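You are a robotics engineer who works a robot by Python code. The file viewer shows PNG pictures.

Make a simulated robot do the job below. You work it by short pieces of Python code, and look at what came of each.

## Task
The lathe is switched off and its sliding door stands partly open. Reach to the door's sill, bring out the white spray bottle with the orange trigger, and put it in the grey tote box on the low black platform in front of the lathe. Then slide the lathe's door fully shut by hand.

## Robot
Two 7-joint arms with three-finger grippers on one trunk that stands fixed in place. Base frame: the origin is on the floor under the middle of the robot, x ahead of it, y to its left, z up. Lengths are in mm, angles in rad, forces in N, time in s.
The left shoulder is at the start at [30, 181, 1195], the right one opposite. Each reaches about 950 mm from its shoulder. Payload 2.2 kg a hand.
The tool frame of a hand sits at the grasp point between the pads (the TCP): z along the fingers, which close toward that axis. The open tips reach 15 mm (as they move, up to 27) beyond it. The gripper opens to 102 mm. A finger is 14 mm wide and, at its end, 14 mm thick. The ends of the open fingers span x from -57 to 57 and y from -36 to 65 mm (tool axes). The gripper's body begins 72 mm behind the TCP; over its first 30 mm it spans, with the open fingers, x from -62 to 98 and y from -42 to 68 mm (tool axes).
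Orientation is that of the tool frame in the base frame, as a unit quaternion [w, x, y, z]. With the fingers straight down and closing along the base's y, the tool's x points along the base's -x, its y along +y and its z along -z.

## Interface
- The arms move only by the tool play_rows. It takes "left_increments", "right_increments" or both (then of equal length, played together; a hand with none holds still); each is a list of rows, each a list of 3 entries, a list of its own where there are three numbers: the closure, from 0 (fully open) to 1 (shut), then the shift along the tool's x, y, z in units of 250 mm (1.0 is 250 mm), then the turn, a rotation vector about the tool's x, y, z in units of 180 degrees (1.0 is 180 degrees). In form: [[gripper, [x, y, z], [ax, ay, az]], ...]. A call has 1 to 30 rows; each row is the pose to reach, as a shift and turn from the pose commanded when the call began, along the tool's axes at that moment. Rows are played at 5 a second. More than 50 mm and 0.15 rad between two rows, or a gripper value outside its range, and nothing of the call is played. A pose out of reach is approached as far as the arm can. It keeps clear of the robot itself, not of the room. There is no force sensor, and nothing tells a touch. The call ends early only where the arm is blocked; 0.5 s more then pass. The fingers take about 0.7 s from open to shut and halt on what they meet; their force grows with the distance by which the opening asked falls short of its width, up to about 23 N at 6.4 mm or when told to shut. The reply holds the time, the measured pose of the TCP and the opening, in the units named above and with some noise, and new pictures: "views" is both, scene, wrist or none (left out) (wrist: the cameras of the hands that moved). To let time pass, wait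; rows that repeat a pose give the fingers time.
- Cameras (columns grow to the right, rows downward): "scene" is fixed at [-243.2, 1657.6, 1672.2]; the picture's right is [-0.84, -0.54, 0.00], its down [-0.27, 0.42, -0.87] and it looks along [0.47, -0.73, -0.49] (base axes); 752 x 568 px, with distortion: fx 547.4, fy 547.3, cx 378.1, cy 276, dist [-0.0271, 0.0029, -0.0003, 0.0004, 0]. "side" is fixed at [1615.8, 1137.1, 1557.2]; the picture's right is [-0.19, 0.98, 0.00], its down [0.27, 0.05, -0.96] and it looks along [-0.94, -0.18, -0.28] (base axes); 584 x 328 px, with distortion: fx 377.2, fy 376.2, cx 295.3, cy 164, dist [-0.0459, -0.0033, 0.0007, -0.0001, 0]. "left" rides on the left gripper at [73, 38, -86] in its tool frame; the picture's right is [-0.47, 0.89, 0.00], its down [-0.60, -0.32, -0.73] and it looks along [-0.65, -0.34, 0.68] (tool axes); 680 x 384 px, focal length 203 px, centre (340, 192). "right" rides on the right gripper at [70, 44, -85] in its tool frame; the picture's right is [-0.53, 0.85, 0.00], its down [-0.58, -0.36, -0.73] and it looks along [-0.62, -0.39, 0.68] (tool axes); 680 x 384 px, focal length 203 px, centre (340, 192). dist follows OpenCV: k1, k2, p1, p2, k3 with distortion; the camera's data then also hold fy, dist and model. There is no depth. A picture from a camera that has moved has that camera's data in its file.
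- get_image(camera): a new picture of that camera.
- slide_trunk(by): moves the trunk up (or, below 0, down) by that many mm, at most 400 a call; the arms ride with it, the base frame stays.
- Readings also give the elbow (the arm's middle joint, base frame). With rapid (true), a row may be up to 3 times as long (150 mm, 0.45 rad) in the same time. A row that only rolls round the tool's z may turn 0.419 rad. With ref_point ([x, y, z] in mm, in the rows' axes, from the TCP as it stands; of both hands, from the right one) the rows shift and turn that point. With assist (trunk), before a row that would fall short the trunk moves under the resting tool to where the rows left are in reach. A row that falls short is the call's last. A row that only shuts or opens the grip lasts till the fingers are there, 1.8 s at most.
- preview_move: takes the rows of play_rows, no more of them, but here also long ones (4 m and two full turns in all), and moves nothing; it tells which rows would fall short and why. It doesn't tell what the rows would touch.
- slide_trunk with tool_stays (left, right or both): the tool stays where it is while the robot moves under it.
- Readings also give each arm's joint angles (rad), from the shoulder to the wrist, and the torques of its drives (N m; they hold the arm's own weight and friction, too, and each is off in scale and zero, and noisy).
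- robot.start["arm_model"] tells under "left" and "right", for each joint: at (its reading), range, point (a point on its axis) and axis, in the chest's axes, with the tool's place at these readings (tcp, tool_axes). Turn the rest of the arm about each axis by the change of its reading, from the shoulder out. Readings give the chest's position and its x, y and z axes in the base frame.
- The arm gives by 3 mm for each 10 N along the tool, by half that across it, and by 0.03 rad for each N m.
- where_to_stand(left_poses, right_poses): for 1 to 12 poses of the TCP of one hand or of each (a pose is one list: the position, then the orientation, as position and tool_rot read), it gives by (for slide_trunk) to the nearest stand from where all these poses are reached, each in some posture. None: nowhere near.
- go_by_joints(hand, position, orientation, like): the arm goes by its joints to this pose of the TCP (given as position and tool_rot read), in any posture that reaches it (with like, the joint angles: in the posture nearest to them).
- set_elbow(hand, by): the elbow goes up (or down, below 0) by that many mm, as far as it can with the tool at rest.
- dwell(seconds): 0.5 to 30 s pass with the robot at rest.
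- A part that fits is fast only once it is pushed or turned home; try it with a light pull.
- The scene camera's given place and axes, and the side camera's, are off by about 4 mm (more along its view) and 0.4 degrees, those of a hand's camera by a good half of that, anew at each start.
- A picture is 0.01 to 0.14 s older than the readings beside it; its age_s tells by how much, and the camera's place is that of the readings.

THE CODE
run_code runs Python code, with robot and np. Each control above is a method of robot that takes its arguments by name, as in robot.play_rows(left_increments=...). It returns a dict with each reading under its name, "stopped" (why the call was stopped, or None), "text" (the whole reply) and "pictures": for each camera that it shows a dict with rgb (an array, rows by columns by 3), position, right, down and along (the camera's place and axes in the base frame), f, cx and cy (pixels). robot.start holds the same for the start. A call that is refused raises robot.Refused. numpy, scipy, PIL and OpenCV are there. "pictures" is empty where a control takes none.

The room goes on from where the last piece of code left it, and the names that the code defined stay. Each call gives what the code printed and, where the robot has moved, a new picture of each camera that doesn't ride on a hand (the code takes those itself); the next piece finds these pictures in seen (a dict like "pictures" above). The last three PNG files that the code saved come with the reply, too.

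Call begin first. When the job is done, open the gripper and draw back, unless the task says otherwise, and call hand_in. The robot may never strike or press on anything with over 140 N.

Request:
begin()

```text
The code runs in /workdir/runs/start0.
time: 0.0
left_position: [400.7, 530.6, 1407.3]
left_tool_rot: [0.0, 0.0, 1.0, 0.0]
left_grip_width: 100.1
left_joint angles: [0.44, 0.218, -0.08, 1.019, -0.325, 1.815, -0.546]
left_joint torques: [-3.92, -17.54, -8.62, -10.68, -0.07, -0.08, 0.11]
left_elbow: [123.7, 346.5, 1520.4]
right_position: [494.0, 30.4, 1444.7]
right_tool_rot: [-0.001, 0.0, 1.0, 0.0]
right_grip_width: 99.7
right_joint angles: [-0.665, 0.677, -0.096, 0.812, -0.295, 1.953, 0.583]
right_joint torques: [-5.08, -17.62, -8.04, -5.41, 0.09, 0.07, 0.03]
right_elbow: [229.5, -133.1, 1513.8]
trunk travel left (down, up): [-279.0, 261.0]
chest position: [2.8, 1.7, 1193.3]
chest axes: [[1.0, -0.0002, -0.0027], [0.0002, 1.0, -0.0018], [0.0027, 0.0018, 1.0]]
at 0 s; pictures: scene, side
```

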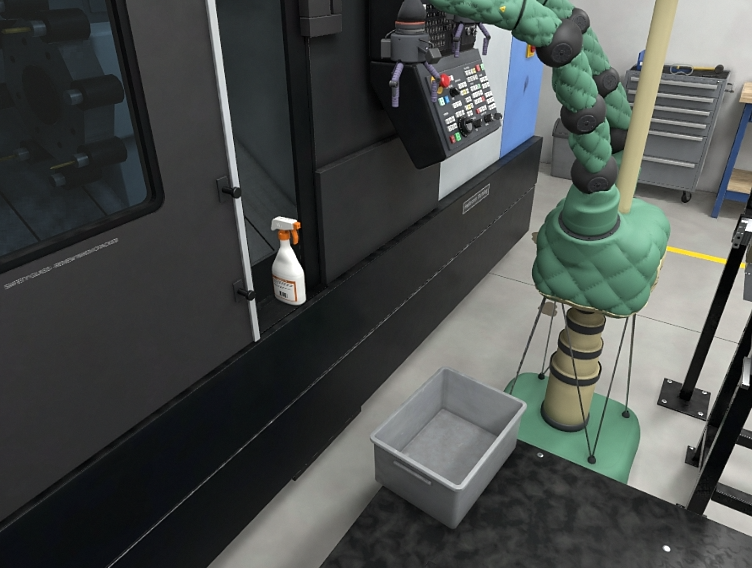

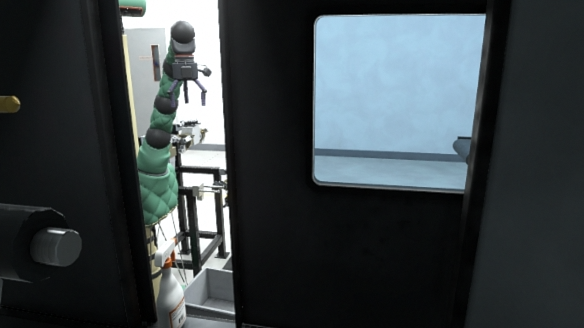

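```python
import json
from PIL import Image
def show(o,d=0):
    if isinstance(o,dict):
        return {k:show(v) for k,v in o.items()}
    if isinstance(o,np.ndarray) and o.size>50: return str(o.shape)
    return o
print(show(robot.start))
for c in ['left','right']:
    r=robot.get_image(camera=c)
    print(show(r))
    Image.fromarray(r['pictures'][c]['rgb']).resize((1360,768),Image.LANCZOS).save(c+'.png')
Image.fromarray(robot.start['pictures']['scene']['rgb']).resize((1504,1136),Image.LANCZOS).save('scene2.png')
```

```text
{'stopped': None, 'text': 'time: 0.0\nleft_position: [400.7, 530.6, 1407.3]\nleft_tool_rot: [0.0, 0.0, 1.0, 0.0]\nleft_grip_width: 100.1\nleft_joint angles: [0.44, 0.218, -0.08, 1.019, -0.325, 1.815, -0.546]\nleft_joint torques: [-3.92, -17.54, -8.62, -10.68, -0.07, -0.08, 0.11]\nleft_elbow: [123.7, 346.5, 1520.4]\nright_position: [494.0, 30.4, 1444.7]\nright_tool_rot: [-0.001, 0.0, 1.0, 0.0]\nright_grip_width: 99.7\nright_joint angles: [-0.665, 0.677, -0.096, 0.812, -0.295, 1.953, 0.583]\nright_joint torques: [-5.08, -17.62, -8.04, -5.41, 0.09, 0.07, 0.03]\nright_elbow: [229.5, -133.1, 1513.8]\ntrunk travel left (down, up): [-279.0, 261.0]\nchest position: [2.8, 1.7, 1193.3]\nchest axes: [[1.0, -0.0002, -0.0027], [0.0002, 1.0, -0.0018], [0.0027, 0.0018, 1.0]]', 'time': 0.0, 'left_position': [400.7, 530.6, 1407.3], 'left_tool_rot': [0.0, 0.0, 1.0, 0.0], 'left_grip_width': 100.1, 'left_joint angles': [0.44, 0.218, -0.08, 1.019, -0.325, 1.815, -0.546], 'left_joint torques': [-3.92, -17.54, -8.62, -10.68, -0.07, -0.08, 0.11], 'left_elbow': [123.7, 346.5, 1520.4], 'right_position': [494.0, 30.4, 1444.7], 'right_tool_rot': [-0.001, 0.0, 1.0, 0.0], 'right_grip_width': 99.7, 'right_joint angles': [-0.665, 0.677, -0.096, 0.812, -0.295, 1.953, 0.583], 'right_joint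 torques': [-5.08, -17.62, -8.04, -5.41, 0.09, 0.07, 0.03], 'right_elbow': [229.5, -133.1, 1513.8], 'trunk travel left (down, up)': [-279.0, 261.0], 'chest position': [2.8, 1.7, 1193.3], 'chest axes': [[1.0, -0.0002, -0.0027], [0.0002, 1.0, -0.0018], [0.0027, 0.0018, 1.0]], 'pictures': {'scene': {'position': array([-243.2, 1657.6, 1672.2]), 'right': array([-0.8424, -0.5389,  0.    ]), 'down': array([-0.2656,  0.4152, -0.8701]), 'along': array([ 0.4689, -0.7329, -0.4929]), 'f': 547.4, 'cx': 378.1, 'cy': 276.0, 'fy': 547.3, 'dist': array([-0.0271,  0.0029, -0.0003,  0.0004,  0.    ]), 'model': 'radial', 'age_s': 0.025, 'rgb': '(568, 752, 3)'}, 'right': {'position': array([ 424.5,   75.3, 1529.3]), 'right': array([0.5365, 0.8438, 0.0009]), 'down': array([ 0.5757, -0.3668,  0.7307]), 'along': array([ 0.6169, -0.3916, -0.6827]), 'f': 202.6, 'cx': 340.0, 'cy': 192.0, 'age_s': 0.021, 'rgb': '(384, 680, 3)'}, 'left': {'position': array([ 327.6,  568.6, 1491.9]), 'right': array([ 0.4642,  0.8857, -0.0021]), 'down': array([ 0.6053, -0.3155,  0.7308]), 'along': array([ 0.6466, -0.3406, -0.6826]), 'f': 202.6, 'cx': 340.0, 'cy': 192.0, 'age_s': 0.023, 'rgb': '(384, 680, 3)'}, 'side': {'position': array([1615.8, 1137.1, 1557.2]), 'right': array([-0.1861,  0.9825,  0.    ]), 'down': array([ 0.2741,  0.0519, -0.9603]), 'along': array([-0.9435, -0.1787, -0.279 ]), 'f': 377.2, 'cx': 295.3, 'cy': 164.0, 'fy': 376.2, 'dist': array([-0.0459, -0.0033,  0.0007, -0.0001,  0.    ]), 'model': 'radial', 'age_s': 0.049, 'rgb': '(328, 584, 3)'}}, 'arm_model': {'left': {'at': [0.44017, 0.21782, -0.07959, 1.0198, -0.32533, 1.81444, -0.54646], 'range': [[-2.25147, 2.25147], [-1.46608, 2.05949], [-0.45379, 1.65806], [0.03491, 2.56563], [-2.86234, 2.86234], [-2.00713, 2.00713], [-3.00197, 3.00197]], 'point':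 [[27.2, 122.0, -155.7], [26.8, 179.1, 1.7], [63.0, 257.7, 167.8], [119.9, 344.6, 328.1], [197.6, 406.1, 390.2], [392.2, 524.4, 448.1], [392.5, 524.6, 378.1]], 'axis': [[-0.0025, 0.3412, 0.94], [-0.4252, 0.8504, -0.3099], [-0.4252, 0.8504, -0.3099], [-0.4252, 0.8504, -0.3099], [-0.828, -0.5037, -0.2462], [-0.5197, 0.8543, -0.0001], [-0.0045, -0.0026, 1.0]], 'slides': [False, False, False, False, False, False, False], 'tcp': [393.2, 525.0, 219.6], 'tool_axes': [[-1.0, -0.0001, -0.0045], [-0.0001, 1.0, 0.0026], [0.0045, 0.0026, -1.0]]}, 'right': {'at': [-0.66584, 0.67666, -0.09617, 0.81175, -0.29514, 1.95372, 0.58277], 'range': [[-2.25147, 2.25147], [-1.46608, 2.05949], [-0.45379, 1.65806], [0.03491, 2.56563], [-2.86234, 2.86234], [-2.00713, 2.00713], [-3.00197, 3.00197]], 'point': [[27.2, -125.7, -156.2], [26.8, -183.4, 1.1], [118.6, -165.7, 163.3], [223.9, -134.4, 319.6], [304.0, -94.9, 395.1], [485.6, 24.8, 483.9], [485.9, 25.0, 413.9]], 'axis': [[0.0025, 0.3446, -0.9388], [-0.6185, 0.7382, 0.2693], [-0.6185, 0.7382, 0.2693], [-0.6185, 0.7382, 0.2693], [0.7729, 0.5095, 0.3782], [-0.5504, 0.8349, 0.0001], [0.0041, 0.0028, -1.0]], 'slides': [False, False, False, False, False, False, False], 'tcp': [486.5, 25.5, 255.4], 'tool_axes': [[-1.0, 0.0, -0.0041], [0.0, 1.0, 0.0028], [0.0041, 0.0028, -1.0]]}}}
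{'stopped': None, 'text': 'taken', 'taken': '', 'pictures': {'left': {'position': array([ 327.6,  568.6, 1491.9]), 'right': array([ 0.4642,  0.8857, -0.0021]), 'down': array([ 0.6053, -0.3155,  0.7308]), 'along': array([ 0.6466, -0.3406, -0.6826]), 'f': 202.6, 'cx': 340.0, 'cy': 192.0, 'age_s': 0.023, 'rgb': '(384, 680, 3)'}}}
{'stopped': None, 'text': 'taken', 'taken': '', 'pictures': {'right': {'position': array([ 424.5,   75.3, 1529.3]), 'right': array([0.5365, 0.8438, 0.0009]), 'down': array([ 0.5757, -0.3668,  0.7307]), 'along': array([ 0.6169, -0.3916, -0.6827]), 'f': 202.6, 'cx': 340.0, 'cy': 192.0, 'age_s': 0.021, 'rgb': '(384, 680, 3)'}}}
at 0 s; pictures: left.png, right.png, scene2.png
```

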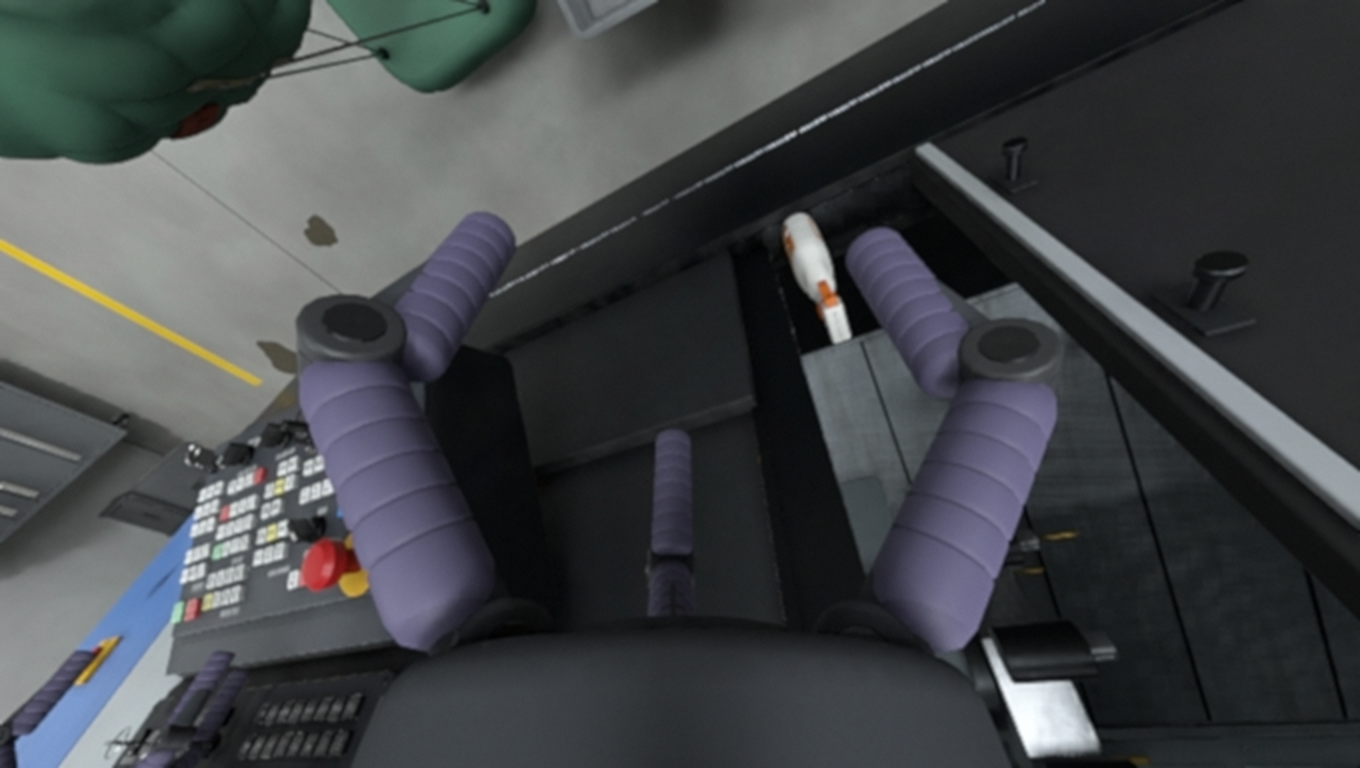

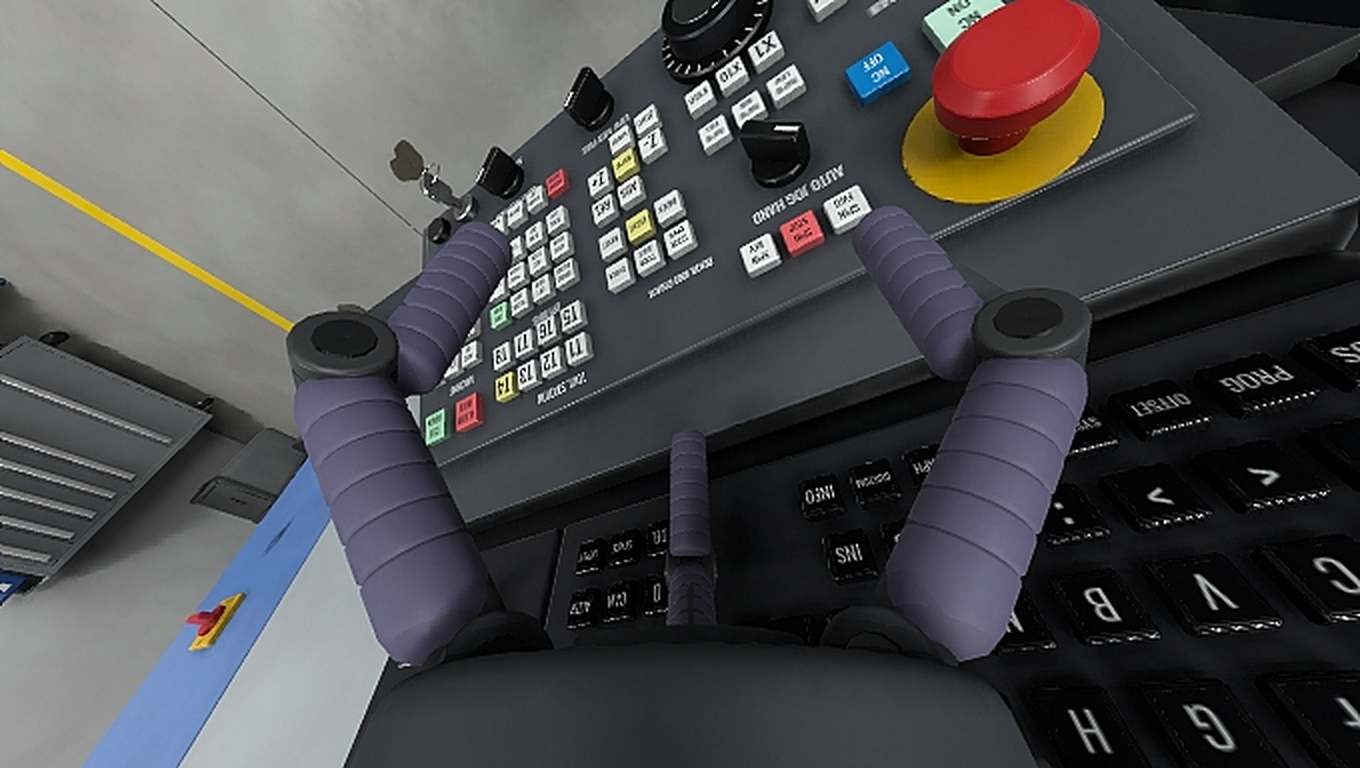

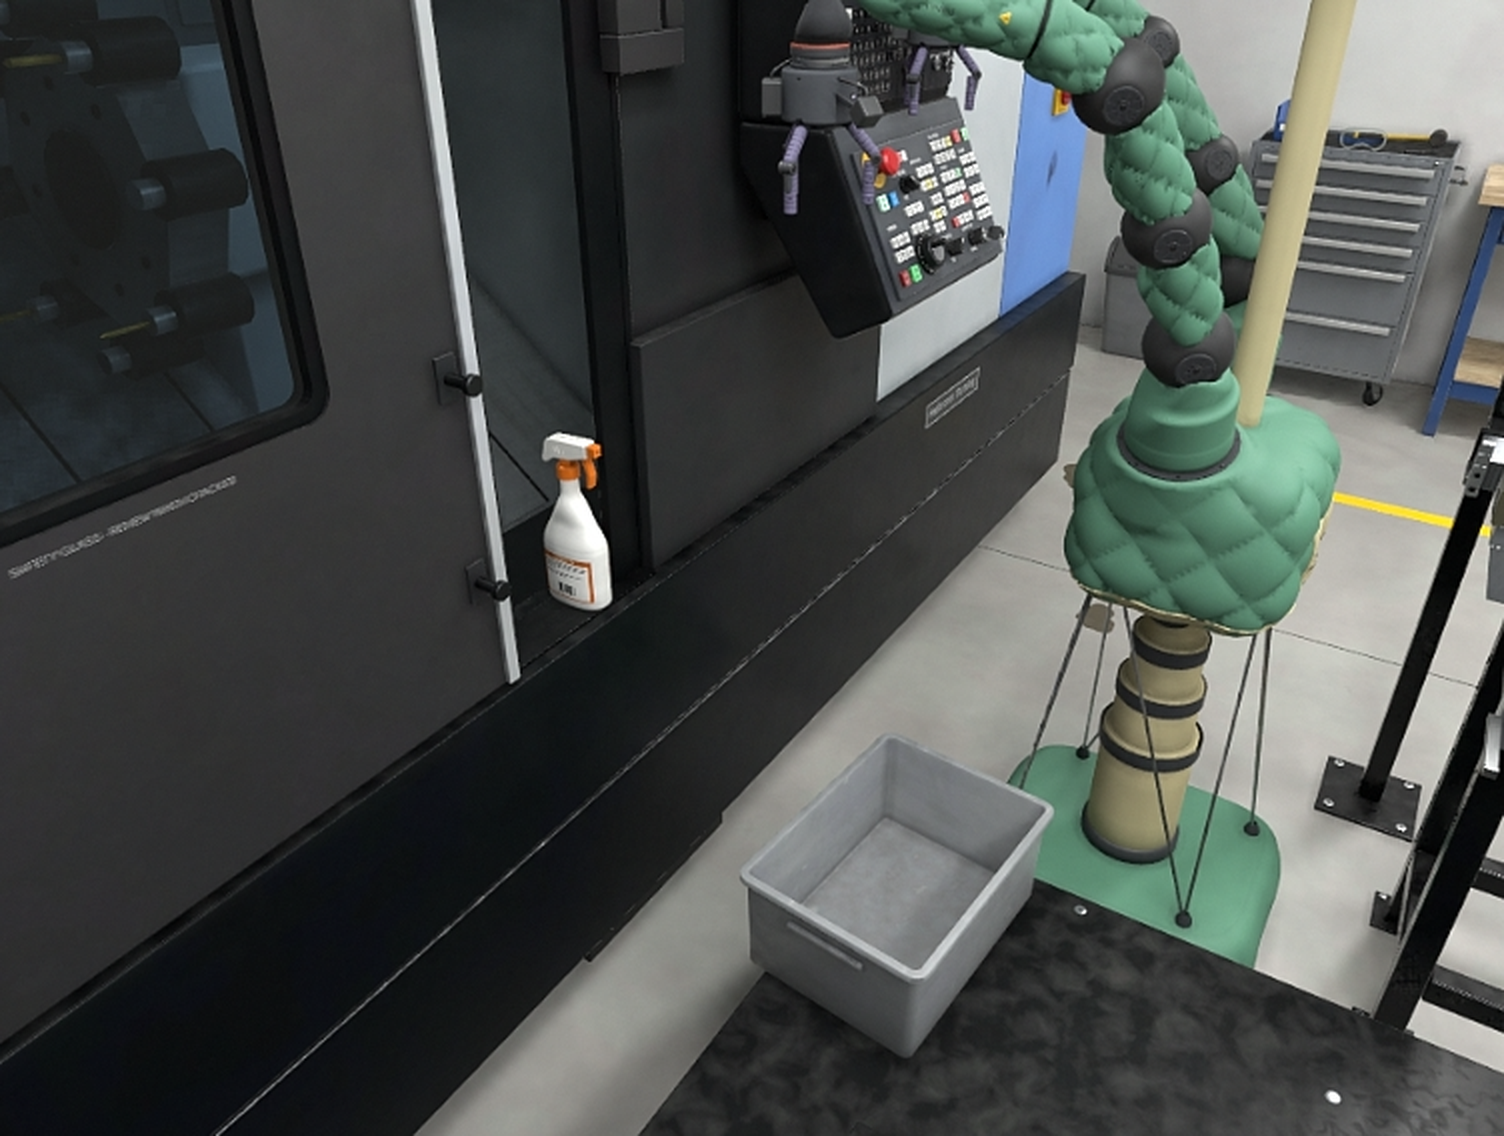

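```python
import cv2
from scipy.spatial.transform import Rotation as Rot
np.set_printoptions(precision=1,suppress=True,linewidth=160)
def Kd(c):
    K=np.array([[c['f'],0,c['cx']],[0,c.get('fy',c['f']),c['cy']],[0,0,1.]])
    d=np.array(c.get('dist',np.zeros(5)),float)
    return K,d
def Rc(c): return np.array([c['right'],c['down'],c['along']],float)
def ray(c,uv):
    K,d=Kd(c)
    p=cv2.undistortPoints(np.array([[uv]],float),K,d)[0,0]
    v=Rc(c).T@np.array([p[0],p[1],1.]); return np.array(c['position'],float),v/np.linalg.norm(v)
def proj(c,P):
    K,d=Kd(c); P=np.atleast_2d(np.array(P,float))
    Q=(P-np.array(c['position']))@Rc(c).T
    return cv2.projectPoints(Q,np.zeros(3),np.zeros(3),K,d)[0][:,0]
def tri(*obs):
    A=np.zeros((3,3));b=np.zeros(3);rs=[]
    for c,uv in obs:
        o,v=ray(c,uv);M=np.eye(3)-np.outer(v,v);A+=M;b+=M@o;rs.append((o,M))
    P=np.linalg.solve(A,b)
    return P,[round(float(np.linalg.norm(M@(P-o))),1) for o,M in rs]
def hit(c,uv,ax,val):
    o,v=ray(c,uv);return o+v*(val-o[ax])/v[ax]
def crop(c,box,s,name,gamma=1.0,grid=True):
    x0,y0,x1,y1=box
    im=c['rgb'][y0:y1,x0:x1]
    if gamma!=1: im=(255*(im/255.)**gamma).astype(np.uint8)
    im=cv2.resize(im,None,fx=s,fy=s,interpolation=cv2.INTER_CUBIC).copy()
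    if grid:
        st=10 if s>=6 else (20 if s>=3 else 50)
        for x in range((x0//st+1)*st,x1,st):
            X=int((x-x0+.5)*s);cv2.line(im,(X,0),(X,8),(255,255,0),1);cv2.putText(im,str(x),(X-12,20),0,.35,(255,255,0),1)
        for y in range((y0//st+1)*st,y1,st):
            Y=int((y-y0+.5)*s);cv2.line(im,(0,Y),(8,Y),(255,255,0),1);cv2.putText(im,str(y),(10,Y+4),0,.35,(255,255,0),1)
    Image.fromarray(im).save(name)
P0=robot.start['pictures']
crop(P0['scene'],(200,160,340,350),6,'a.png',0.6)
crop(P0['side'],(110,190,270,328),6,'b.png',0.6)
crop(P0['left'],(350,40,680,230),4,'c.png',0.6)
```

```text
at 0 s; pictures: a.png, b.png, c.png
```

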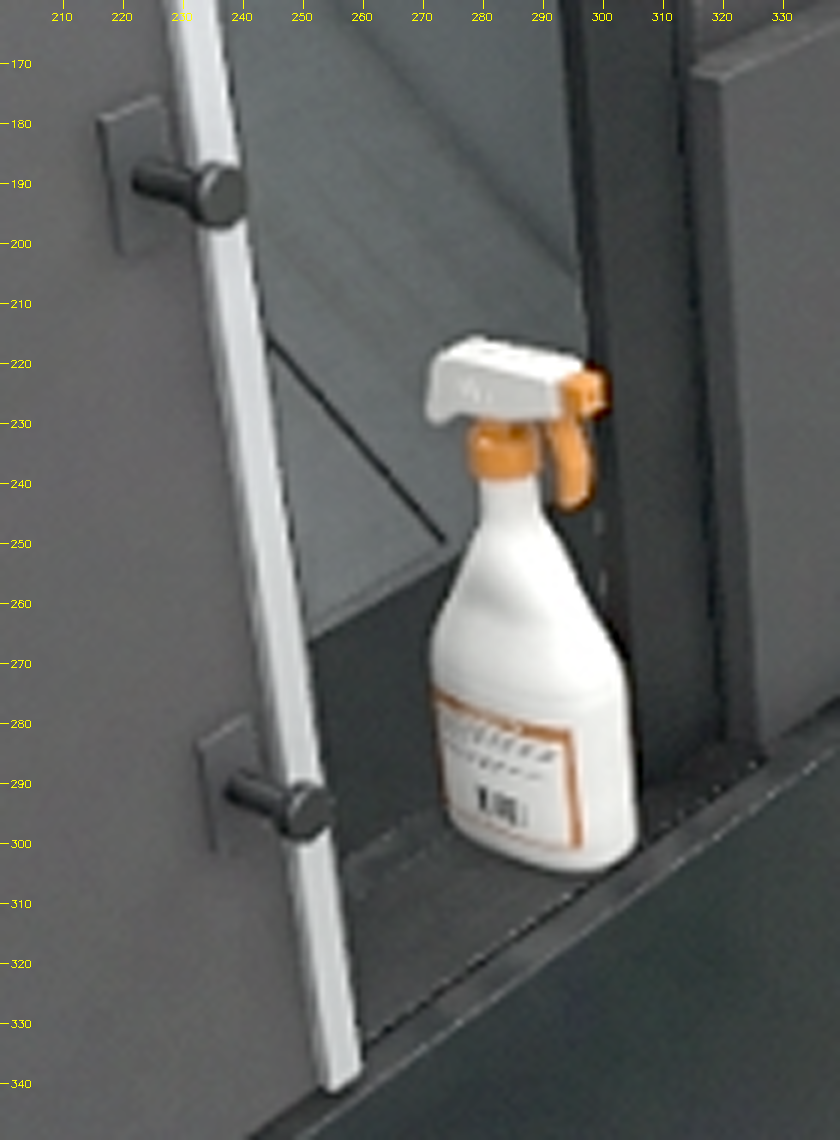

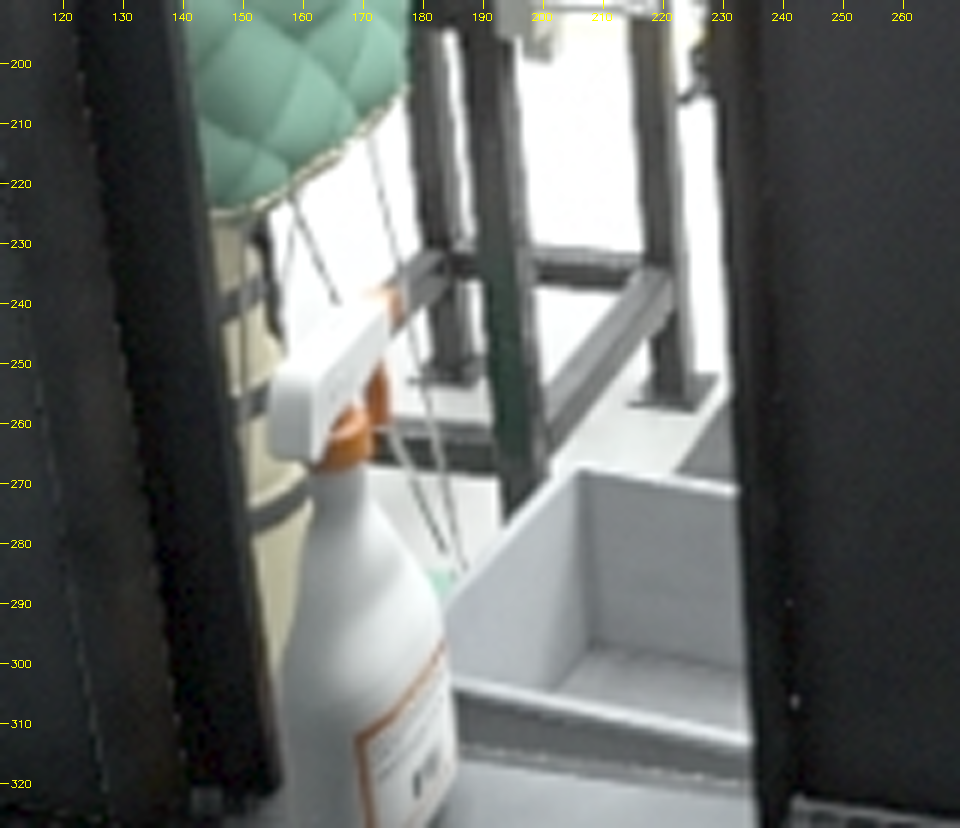

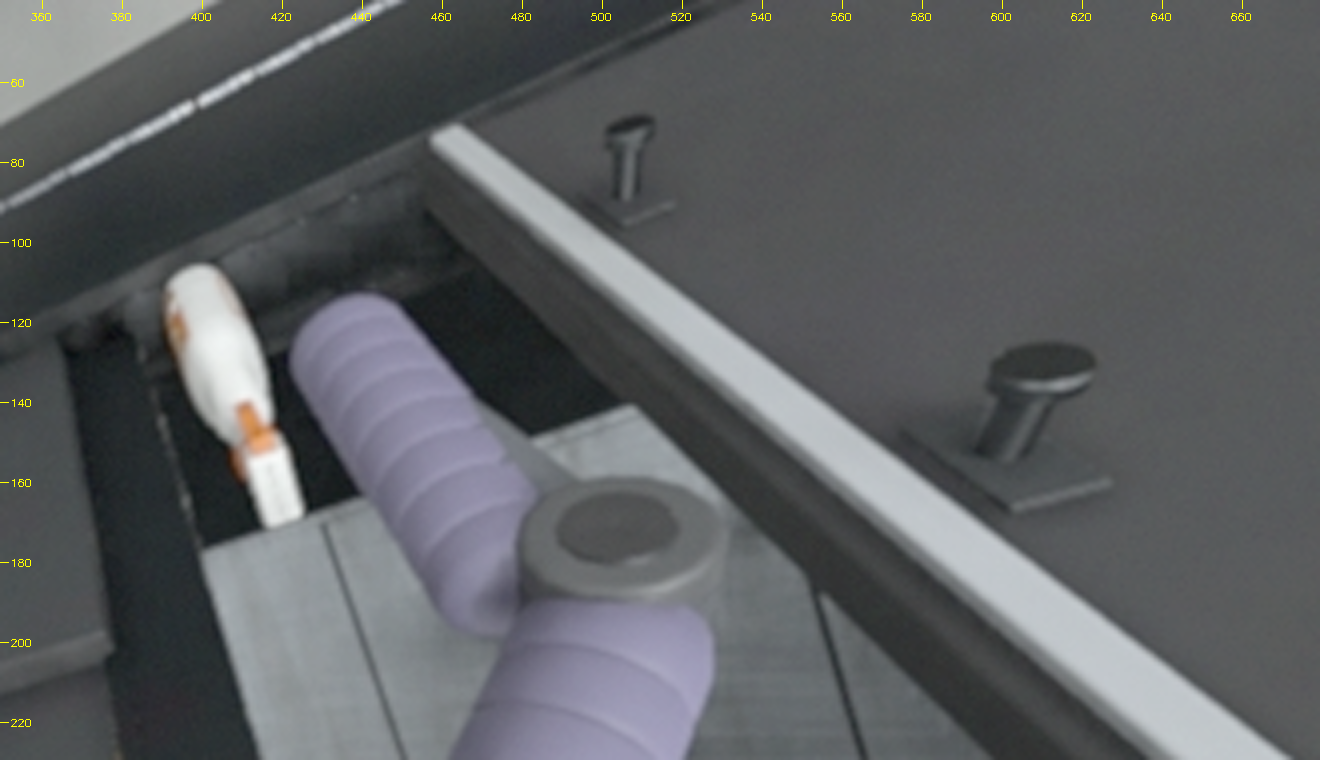

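```python
S,D,L,R_=P0['scene'],P0['side'],P0['left'],P0['right']
print('knob up',tri((S,(236,192)),(L,(610.5,130.5))))
print('knob low',tri((S,(250.8,294.8)),(L,(507.3,70.3))))
print('knob up base',tri((S,(223.5,188.5)),(L,(599,152))))
print('knob low base',tri((S,(239,290)),(L,(506,88))))
print('door edge bottom',tri((S,(257.5,340)),(L,(460.5,72))))
print('nozzle',tri((S,(299,225)),(L,(414.5,147.5)),(D,(174,239.5))))
print('head back top',tri((S,(275.5,217.5)),(L,(420.5,169)),(D,(158.5,253))))
print('collar',tri((S,(283.5,235)),(D,(166.5,264))))
print('trigger end',tri((S,(295,243.5)),(L,(411,140))))
for z in (800,820,840):
    print(z,'base',hit(S,(296,304),2,z),hit(S,(257.5,340),2,z),hit(S,(327,286),2,z),hit(S,(307,292),2,z))
# tote
print('tote corner',tri((S,(444.5,367.5)),(L,(291,18))))
print('tote corner',tri((S,(526,404)),(D,(206.5,267.5))))
crop(S,(350,350,550,540),5,'a.png',0.8)
crop(R_,(400,0,680,200),4,'b.png',0.6)
crop(S,(340,0,560,190),5,'c.png',0.6)
```

```text
knob up (array([ 652.1,  848.2, 1226. ]), [4.8, 4.8])
knob low (array([649.1, 847.3, 956.6]), [3.7, 3.7])
knob up base (array([ 694.2,  846.8, 1225.9]), [4.3, 4.3])
knob low base (array([692.3, 846.4, 956.8]), [2.6, 2.6])
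door edge bottom (array([690.9, 808.4, 778.1]), [2.6, 2.6])
nozzle (array([ 698.8,  597.5, 1037.2]), [5.0, 2.0, 3.8])
head back top (array([ 784.2,  596.7, 1038.8]), [6.0, 4.1, 3.0])
collar (array([760.4, 600.5, 992.4]), [5.0, 5.0])
trigger end (array([714.3, 599.1, 980.2]), [2.1, 2.1])
800 base [700.9 634.  800. ] [671.4 828.8 800. ] [687.1 500.5 800. ] [716.9 562.7 800. ]
820 base [679.2 657.5 820. ] [650.4 847.8 820. ] [665.8 527.1 820. ] [694.9 587.8 820. ]
840 base [657.6 681.  840. ] [629.4 866.8 840. ] [644.5 553.6 840. ] [672.9 612.9 840. ]
tote corner (array([334.9, 358.8, 532.4]), [3.7, 3.7])
tote corner (array([ 49.8, 379.4, 525.6]), [4.8, 4.8])
at 0 s; pictures: a.png, b.png, c.png
```

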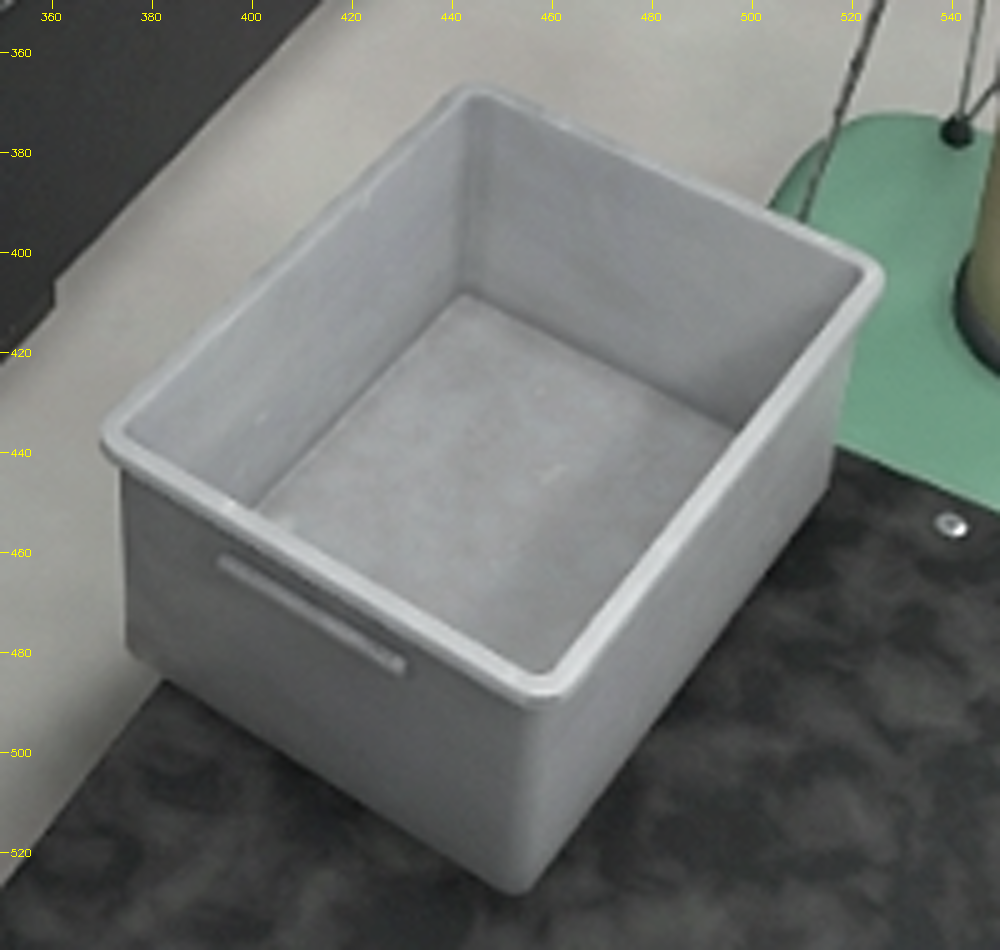

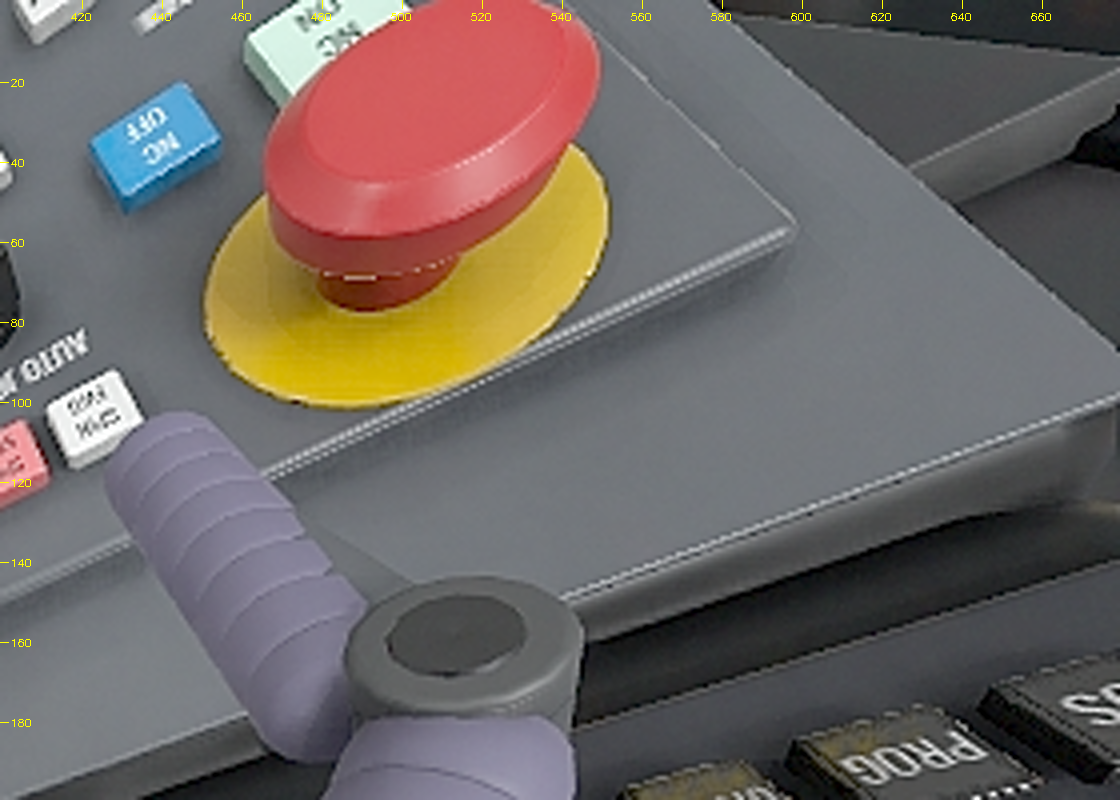

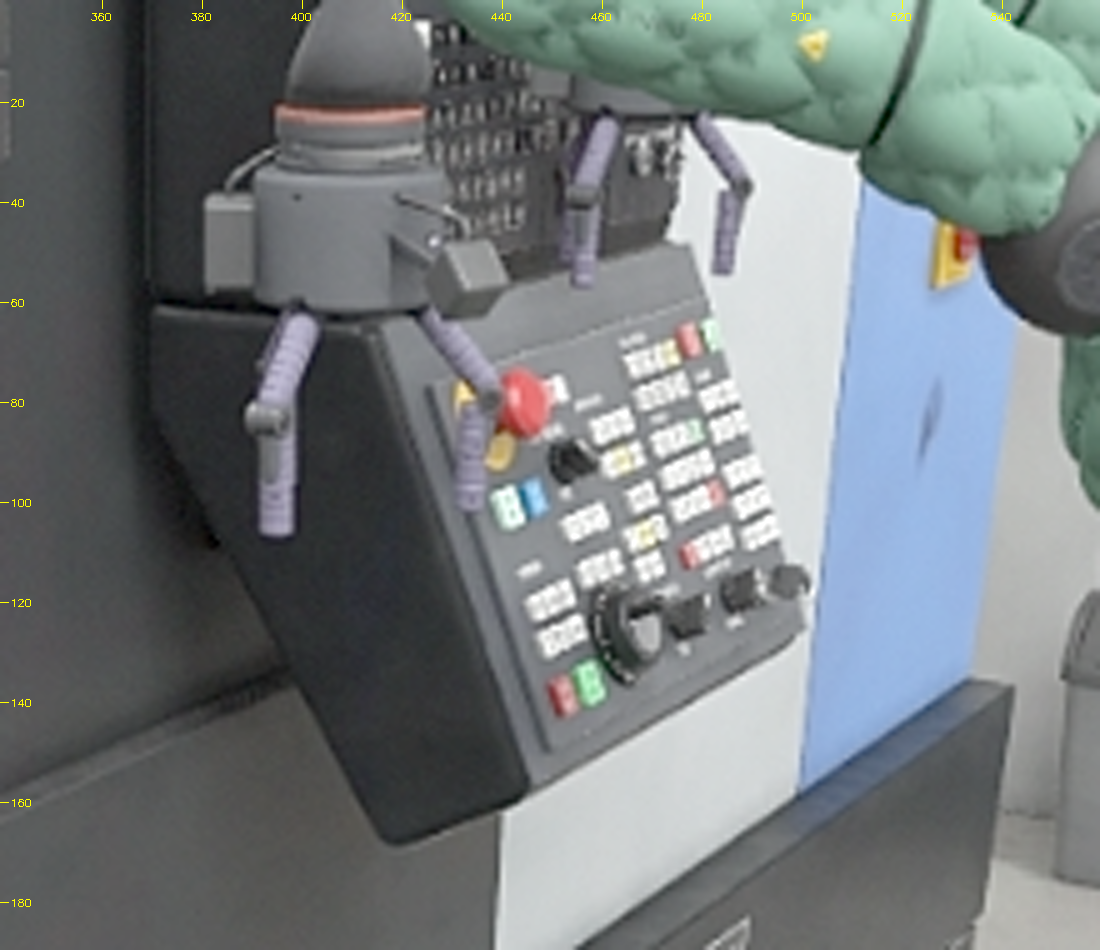

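```python
for uv in [(444.5,367.5),(526,404),(458,488),(370.5,437)]:
    print('rim',hit(S,uv,2,528))
# bottom: vertical below corner
for z in (300,310,320,330,340):
    print(z,hit(S,(453,528),2,z),hit(S,(375,480),2,z),hit(S,(443,408),2,z),hit(S,(515.5,447),2,z))
print('estop',tri((S,(445,80)),(R_,(508,22)),(L,(160,282))))
print('panel corner',tri((S,(426,76)),(R_,(598,57))))
for uv in [(446,158),(419,168),(371,61),(414,65)]:
    print(hit(S,uv,1,190),hit(S,uv,1,220))
print('yellow',tri((S,(441,101.5)),(R_,(478,12))))
import inspect
print([m for m in dir(robot) if not m.startswith('_')])
```

```text
rim [334.1 351.6 528. ]
rim [ 49.3 374.9 528. ]
rim [ 89.8 762.9 528. ]
rim [371.  737.2 528. ]
300 [108.8 716.5 300. ] [384.3 694.7 300. ] [351.3 298.4 300. ] [ 67.1 334.8 300. ]
310 [106.2 723.3 310. ] [379.7 701.7 310. ] [347.  308.3 310. ] [ 64.9 344.4 310. ]
320 [103.7 730.2 320. ] [375.2 708.7 320. ] [342.6 318.2 320. ] [ 62.6 354.1 320. ]
330 [101.1 737.  330. ] [370.6 715.7 330. ] [338.3 328.1 330. ] [ 60.4 363.7 330. ]
340 [ 98.5 743.9 340. ] [366.  722.7 340. ] [334. 338. 340.] [ 58.1 373.3 340. ]
estop (array([ 492.5,  147.5, 1379.2]), [5.9, 1.1, 5.6])
panel corner (array([ 532.9,  183.7, 1395.5]), [2.8, 2.8])
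[ 452.5  190.  1168.9] [ 438.2  220.  1179.2]
[ 543.4  190.  1121.3] [ 527.3  220.  1132.5]
[ 721.4  190.  1425.1] [ 701.6  220.  1430.1]
[ 572.4  190.  1425.4] [ 555.7  220.  1430.5]
yellow (array([ 497.2,  153.8, 1324.1]), [0.1, 0.1])
['Refused', 'start']
at 0 s; pictures: none, as the robot has not moved
```

```python
st={k:v for k,v in robot.start.items()}
def upd(r):
    for k,v in r.items():
        if k not in('pictures',): st[k]=v
    return r
def q2R(q): return Rot.from_quat([q[1],q[2],q[3],q[0]]).as_matrix()
def R2q(R):
    q=Rot.from_matrix(R).as_quat(); return [float(q[3]),float(q[0]),float(q[1]),float(q[2])]
def pose(h): return np.array(st[h+'_position'],float),q2R(st[h+'_tool_rot'])
grip={'left':0.0,'right':0.0}
def mkrows(h,wps,step=40,astep=0.12,g=None,ease=False):
    p0,R0=pose(h); rows=[]; pa,Ra=p0,R0
    g=grip[h] if g is None else g
    for p,R in wps:
        p=np.array(p,float); R=Ra if R is None else R
        rv=Rot.from_matrix(Ra.T@R).as_rotvec()
        k=1.5 if ease else 1
        n=max(1,int(np.ceil(k*max(np.linalg.norm(p-pa)/step,np.linalg.norm(rv)/astep))))
        for i in range(1,n+1):
            t=i/n
            if ease: t=t*t*(3-2*t)
            pi=pa+(p-pa)*t; Ri=Ra@Rot.from_rotvec(rv*t).as_matrix()
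            rows.append([float(g),(R0.T@(pi-p0)/250).tolist(),(Rot.from_matrix(R0.T@Ri).as_rotvec()/np.pi).tolist()])
        pa,Ra=p,R
    return rows
def brief(h):
    p,R=pose(h)
    print(h,'t',st['time'],'p',p,'z',np.round(R[:,2],3).tolist(),'w',st[h+'_grip_width'],'q',st[h+'_joint angles'],'tau',st[h+'_joint torques'],'elbow',st[h+'_elbow'],'chest',st['chest position'],'stopped',st['stopped'])
def move(h,wps,step=40,astep=0.12,g=None,ease=False,**kw):
    rows=mkrows(h,wps,step,astep,g,ease)
    assert len(rows)<=30,len(rows)
    if g is not None: grip[h]=g
    r=upd(robot.play_rows(**{h+'_increments':rows},**kw)); brief(h); return r
def prev(h,wps,step=40,astep=0.12):
    r=robot.preview_move(**{h+'_increments':mkrows(h,wps,step,astep)}); print(r['text']); return r
AM=robot.start['arm_model']
def fk(h,q,chest=None,axes=None):
    m=AM[h]; R=np.eye(3); t=np.zeros(3); pts=[]
    for i in range(7):
        p=np.array(m['point'][i]); a=np.array(m['axis'][i]); a=a/np.linalg.norm(a)
        pts.append(R@p+t)
        Ri=Rot.from_rotvec(a*(q[i]-m['at'][i])).as_matrix()
        t=R@(p-Ri@p)+t; R=R@Ri
    pts.append(R@np.array(m['tcp'])+t); Rt=R@np.array(m['tool_axes']).T
    C=np.array(st['chest position'] if chest is None else chest); A=np.array(st['chest axes']).T if chest is None else np.eye(3)
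    return np.array(pts)@A.T+C, A@Rt
print(fk('left',st['left_joint angles']))
prev('right',[((380,30,1450),None),((280,-200,1430),None)])
```

```text
(array([[  29.6,  123.4, 1037.3],
       [  29.6,  180.8, 1194.6],
       [  66.3,  259.7, 1360.5],
       [ 123.7,  346.9, 1520.5],
       [ 201.5,  408.4, 1582.3],
       [ 396.2,  526.8, 1639.7],
       [ 396.3,  526.9, 1569.7],
       [ 396.7,  527. , 1411.2]]), array([[-1., -0.,  0.],
       [-0.,  1.,  0.],
       [-0.,  0., -1.]]))
every row is in reach
at 0 s; pictures: scene, side
```

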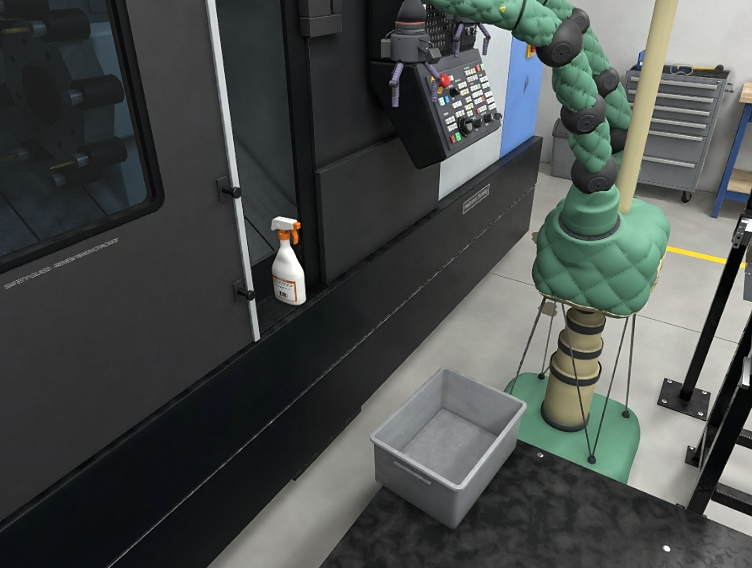

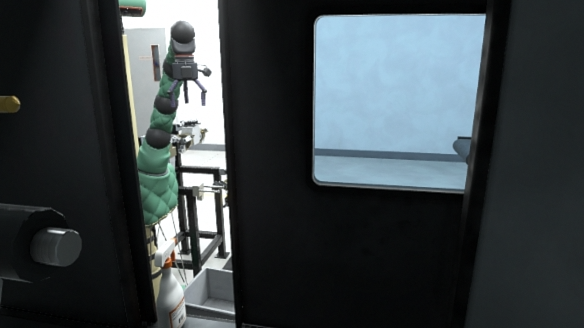

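```python
r=move('right',[((380,30,1450),None),((270,-330,1400),None)],views='wrist')
Image.fromarray(r['pictures']['right']['rgb']).save('a.png')
def Rgrasp(pitch,yaw=0,roll=0):
    # tool z: ahead, pitched down; tool direction (cos30,sin30,0) (camera side) to the left
    th=np.radians(pitch); z=np.array([np.cos(th),0,-np.sin(th)]); l=np.array([0,1.,0]); u=np.cross(z,l)
    B=np.column_stack([l,u,z])@Rot.from_euler('z',-30+roll,degrees=True).as_matrix()
    return Rot.from_euler('z',yaw,degrees=True).as_matrix()@B
for pit in (15,25,35):
    print(pit,robot.where_to_stand(left_poses=[[[755,610,855],R2q(Rgrasp(pit))],[[560,610,930],R2q(Rgrasp(pit))]])['text'])
    print(pit,robot.where_to_stand(left_poses=[[[220,650,410],R2q(Rgrasp(pit,90))],[[220,650,700],R2q(Rgrasp(pit,90))]])['text'])
```

```text
right t 3.9 p [ 269.4 -332.7 1401.2] z [-0.002, -0.002, -1.0] w 99.7 q [-0.026, -0.358, 0.002, 1.751, -0.356, 1.745, -0.037] tau [-0.74, -2.07, -4.57, -5.98, 0.04, 0.15, 0.01] elbow [-64.4, -307.7, 1537.0] chest [0.9, 0.2, 1192.9] stopped None
Traceback (most recent call last):
  File "code6", line 9, in <module>
    print(pit,robot.where_to_stand(left_poses=[[[755,610,855],R2q(Rgrasp(pit))],[[560,610,930],R2q(Rgrasp(pit))]])['text'])
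              ~~~~~~~~~~~~~~~~~~~~^^^^^^^^^^^^^^^^^^^^^^^^^^^^^^^^^^^^^^^^^^^^^^^^^^^^^^^^^^^^^^^^^^^^^^^^^^^^^^^^
Refused: a pose must be a list of 7 entries
at 4 s; pictures: scene, side, a.png
```

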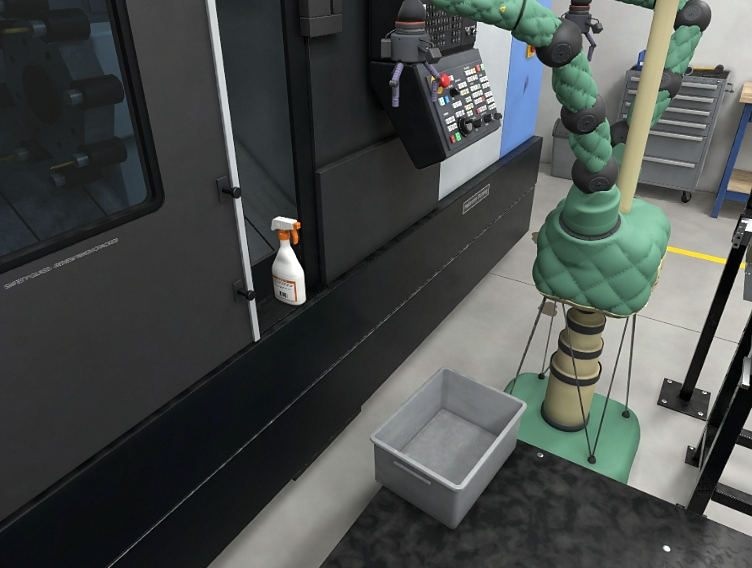

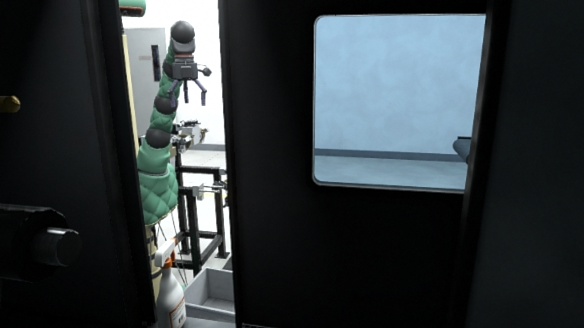

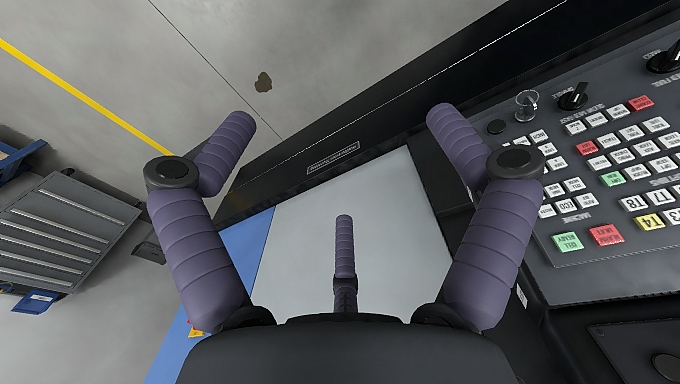

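```python
from scipy.optimize import least_squares
def ik(h,p,R,q0,cz,w=0.02):
    rng=np.array(AM[h]['range']); q0=np.clip(np.array(q0,float),rng[:,0]+.02,rng[:,1]-.02)
    def f(q):
        P,Rt=fk(h,q,chest=[1,0,cz])
        return np.r_[(P[-1]-p)/100,Rot.from_matrix(Rt@R.T).as_rotvec()*2,w*(q-q0)]
    s=least_squares(f,q0,bounds=(rng[:,0]+.01,rng[:,1]-.01))
    P,Rt=fk(h,s.x,chest=[1,0,cz])
    return s.x,np.linalg.norm(P[-1]-p),P
np.set_printoptions(precision=2)
for pit in (15,25,35):
    print(pit,robot.where_to_stand(left_poses=[[755,610,855]+R2q(Rgrasp(pit)),[560,610,930]+R2q(Rgrasp(pit))])['text'])
    print(pit,robot.where_to_stand(left_poses=[[220,650,410]+R2q(Rgrasp(pit,90)),[220,650,700]+R2q(Rgrasp(pit,90))])['text'])
    for q0 in ([0.6,1,0.3,0.8,0,0,0],[0.6,1,0.3,0.8,1.5,-.5,0],[0.6,1,0.3,0.8,-1.5,.5,0]):
        q,e,P=ik('left',np.array([755,610,855]),Rgrasp(pit),q0,950); print(q,round(e,1),P[3].round(),P[5].round())
        q,e,P=ik('left',np.array([220,650,410]),Rgrasp(pit,90),q,920); print('   ',q,round(e,1),P[3].round(),P[5].round())
```

```text
15 by: -200.0
15 by: -200.0
[ 0.69  0.87  0.11  0.95 -1.49 -0.58 -0.1 ] 0.0 [ 274.  437. 1066.] [534. 610. 914.]
    [ 1.12  1.19  0.57  1.25  0.45 -1.54 -1.11] 0.0 [182. 474. 812.] [220. 429. 469.]
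[ 0.69  0.91  0.02  1.   -1.47 -0.58 -0.12] 0.1 [ 274.  438. 1068.] [534. 610. 914.]
    [ 1.12  1.23  0.48  1.31  0.45 -1.55 -1.1 ] 0.0 [185. 480. 811.] [220. 429. 469.]
[ 0.69  0.8   0.27  0.83 -1.52 -0.58 -0.06] 0.0 [ 272.  433. 1058.] [534. 610. 914.]
    [ 1.12  1.12  0.73  1.12  0.46 -1.5  -1.12] 0.0 [177. 462. 813.] [220. 429. 469.]
25 by: -200.0
25 by: -200.0
[ 0.66  0.9   0.    0.95 -1.93 -0.49  0.32] 0.1 [ 277.  432. 1077.] [548. 610. 951.]
    [ 1.11  0.94  0.87  1.12 -2.67  1.29  1.99] 0.0 [171. 462. 850.] [220. 443. 507.]
[ 0.66  0.92 -0.04  0.98 -1.92 -0.49  0.31] 0.1 [ 277.  432. 1078.] [548. 610. 951.]
    [ 1.11  0.97  0.8   1.17 -2.67  1.31  2.  ] 0.0 [173. 468. 850.] [220. 443. 507.]
[ 0.66  0.86  0.09  0.89 -1.94 -0.49  0.34] 0.0 [ 277.  430. 1074.] [548. 610. 952.]
    [ 1.11  0.89  0.99  1.01 -2.66  1.26  1.98] 0.0 [165. 451. 850.] [220. 443. 507.]
35 by: -200.0
35 by: -200.0
[ 0.63  0.93 -0.03  0.83 -2.47 -0.54  0.86] 0.1 [ 287.  424. 1073.] [568. 610. 986.]
    [ 1.12  0.86  0.81  1.24 -2.65  1.1   1.98] 0.0 [169. 476. 885.] [220. 463. 541.]
[ 0.52  0.91 -0.2   1.19  2.85 -0.15  1.82] 15.0 [ 288.  397. 1119.] [583. 529. 990.]
    [1.37 0.5  1.65 0.44 2.85 0.7  2.37] 23.0 [ 73. 398. 875.] [116. 500. 546.]
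[ 0.63  0.92  0.    0.81 -2.47 -0.55  0.86] 0.1 [ 287.  424. 1072.] [568. 610. 986.]
    [ 1.12  0.84  0.86  1.2  -2.65  1.09  1.97] 0.0 [167. 472. 885.] [220. 463. 541.]
at 4 s; pictures: scene, side
```

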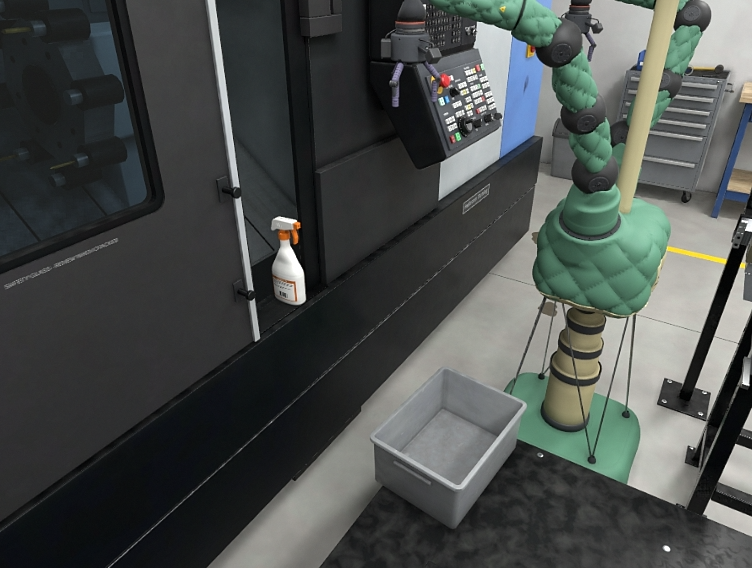

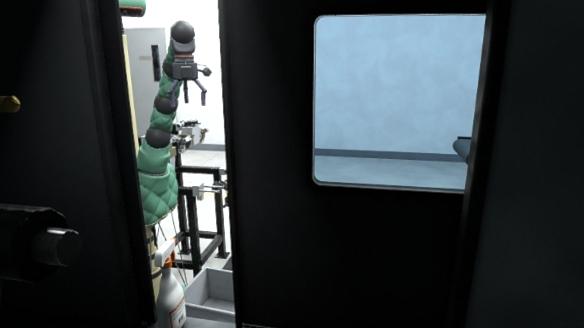

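```python
r=upd(robot.slide_trunk(by=-200)); brief('left'); brief('right')
cz=st['chest position'][2]
tp=np.array([470,600,980.])
q1,e,P=ik('left',tp,Rgrasp(25),[0.8,0.5,0.3,1.5,-1.5,-0.7,0],cz); print(q1,e,P.round())
q0=np.array(st['left_joint angles'])
for t in np.linspace(0,1,9):
    P,Rt=fk('left',q0+(q1-q0)*t); print(P[3].round(),P[5].round(),P[-1].round())
```

```text
left t 7.0 p [ 400.4  530.9 1208.9] z [-0.002, 0.0, -1.0] w 100.1 q [0.44, 0.255, -0.138, 1.038, -0.325, 1.819, -0.548] tau [-3.91, -17.0, -7.8, -10.04, -0.03, -0.17, 0.05] elbow [125.0, 348.7, 1321.1] chest [1.8, -0.0, 993.5] stopped None
right t 7.0 p [ 269.7 -333.8 1201.8] z [-0.002, -0.002, -1.0] w 99.7 q [-0.024, -0.305, -0.108, 1.81, -0.356, 1.744, -0.038] tau [-0.22, -2.15, -4.06, -5.66, 0.11, -0.01, 0.05] elbow [-68.3, -308.8, 1338.0] chest [1.8, -0.0, 993.5] stopped None
[ 1.    0.09  0.24  1.73 -1.66 -0.76 -0.16] 0.008080480974906407 [[  28.  122.  838.]
 [  28.  179.  995.]
 [  37.  257. 1165.]
 [  89.  390. 1292.]
 [ 151.  475. 1241.]
 [ 263.  600. 1077.]
 [ 326.  600. 1047.]
 [ 470.  600.  980.]]
[ 125.  346. 1320.] [ 397.  526. 1441.] [ 397.  526. 1212.]
[ 123.  352. 1317.] [ 401.  546. 1395.] [ 414.  605. 1175.]
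[ 120.  359. 1314.] [ 398.  565. 1348.] [ 425.  677. 1150.]
[ 116.  365. 1310.] [ 388.  581. 1299.] [ 438.  730. 1133.]
[ 112.  371. 1307.] [ 373.  594. 1251.] [ 455.  759. 1116.]
[ 107.  376. 1303.] [ 352.  603. 1204.] [ 474.  759. 1091.]
[ 102.  381. 1299.] [ 326.  607. 1159.] [ 489.  731. 1057.]
[  96.  386. 1296.] [ 296.  606. 1116.] [ 490.  676. 1016.]
[  90.  390. 1292.] [ 264.  600. 1076.] [471. 600. 979.]
at 7 s; pictures: scene, side
```

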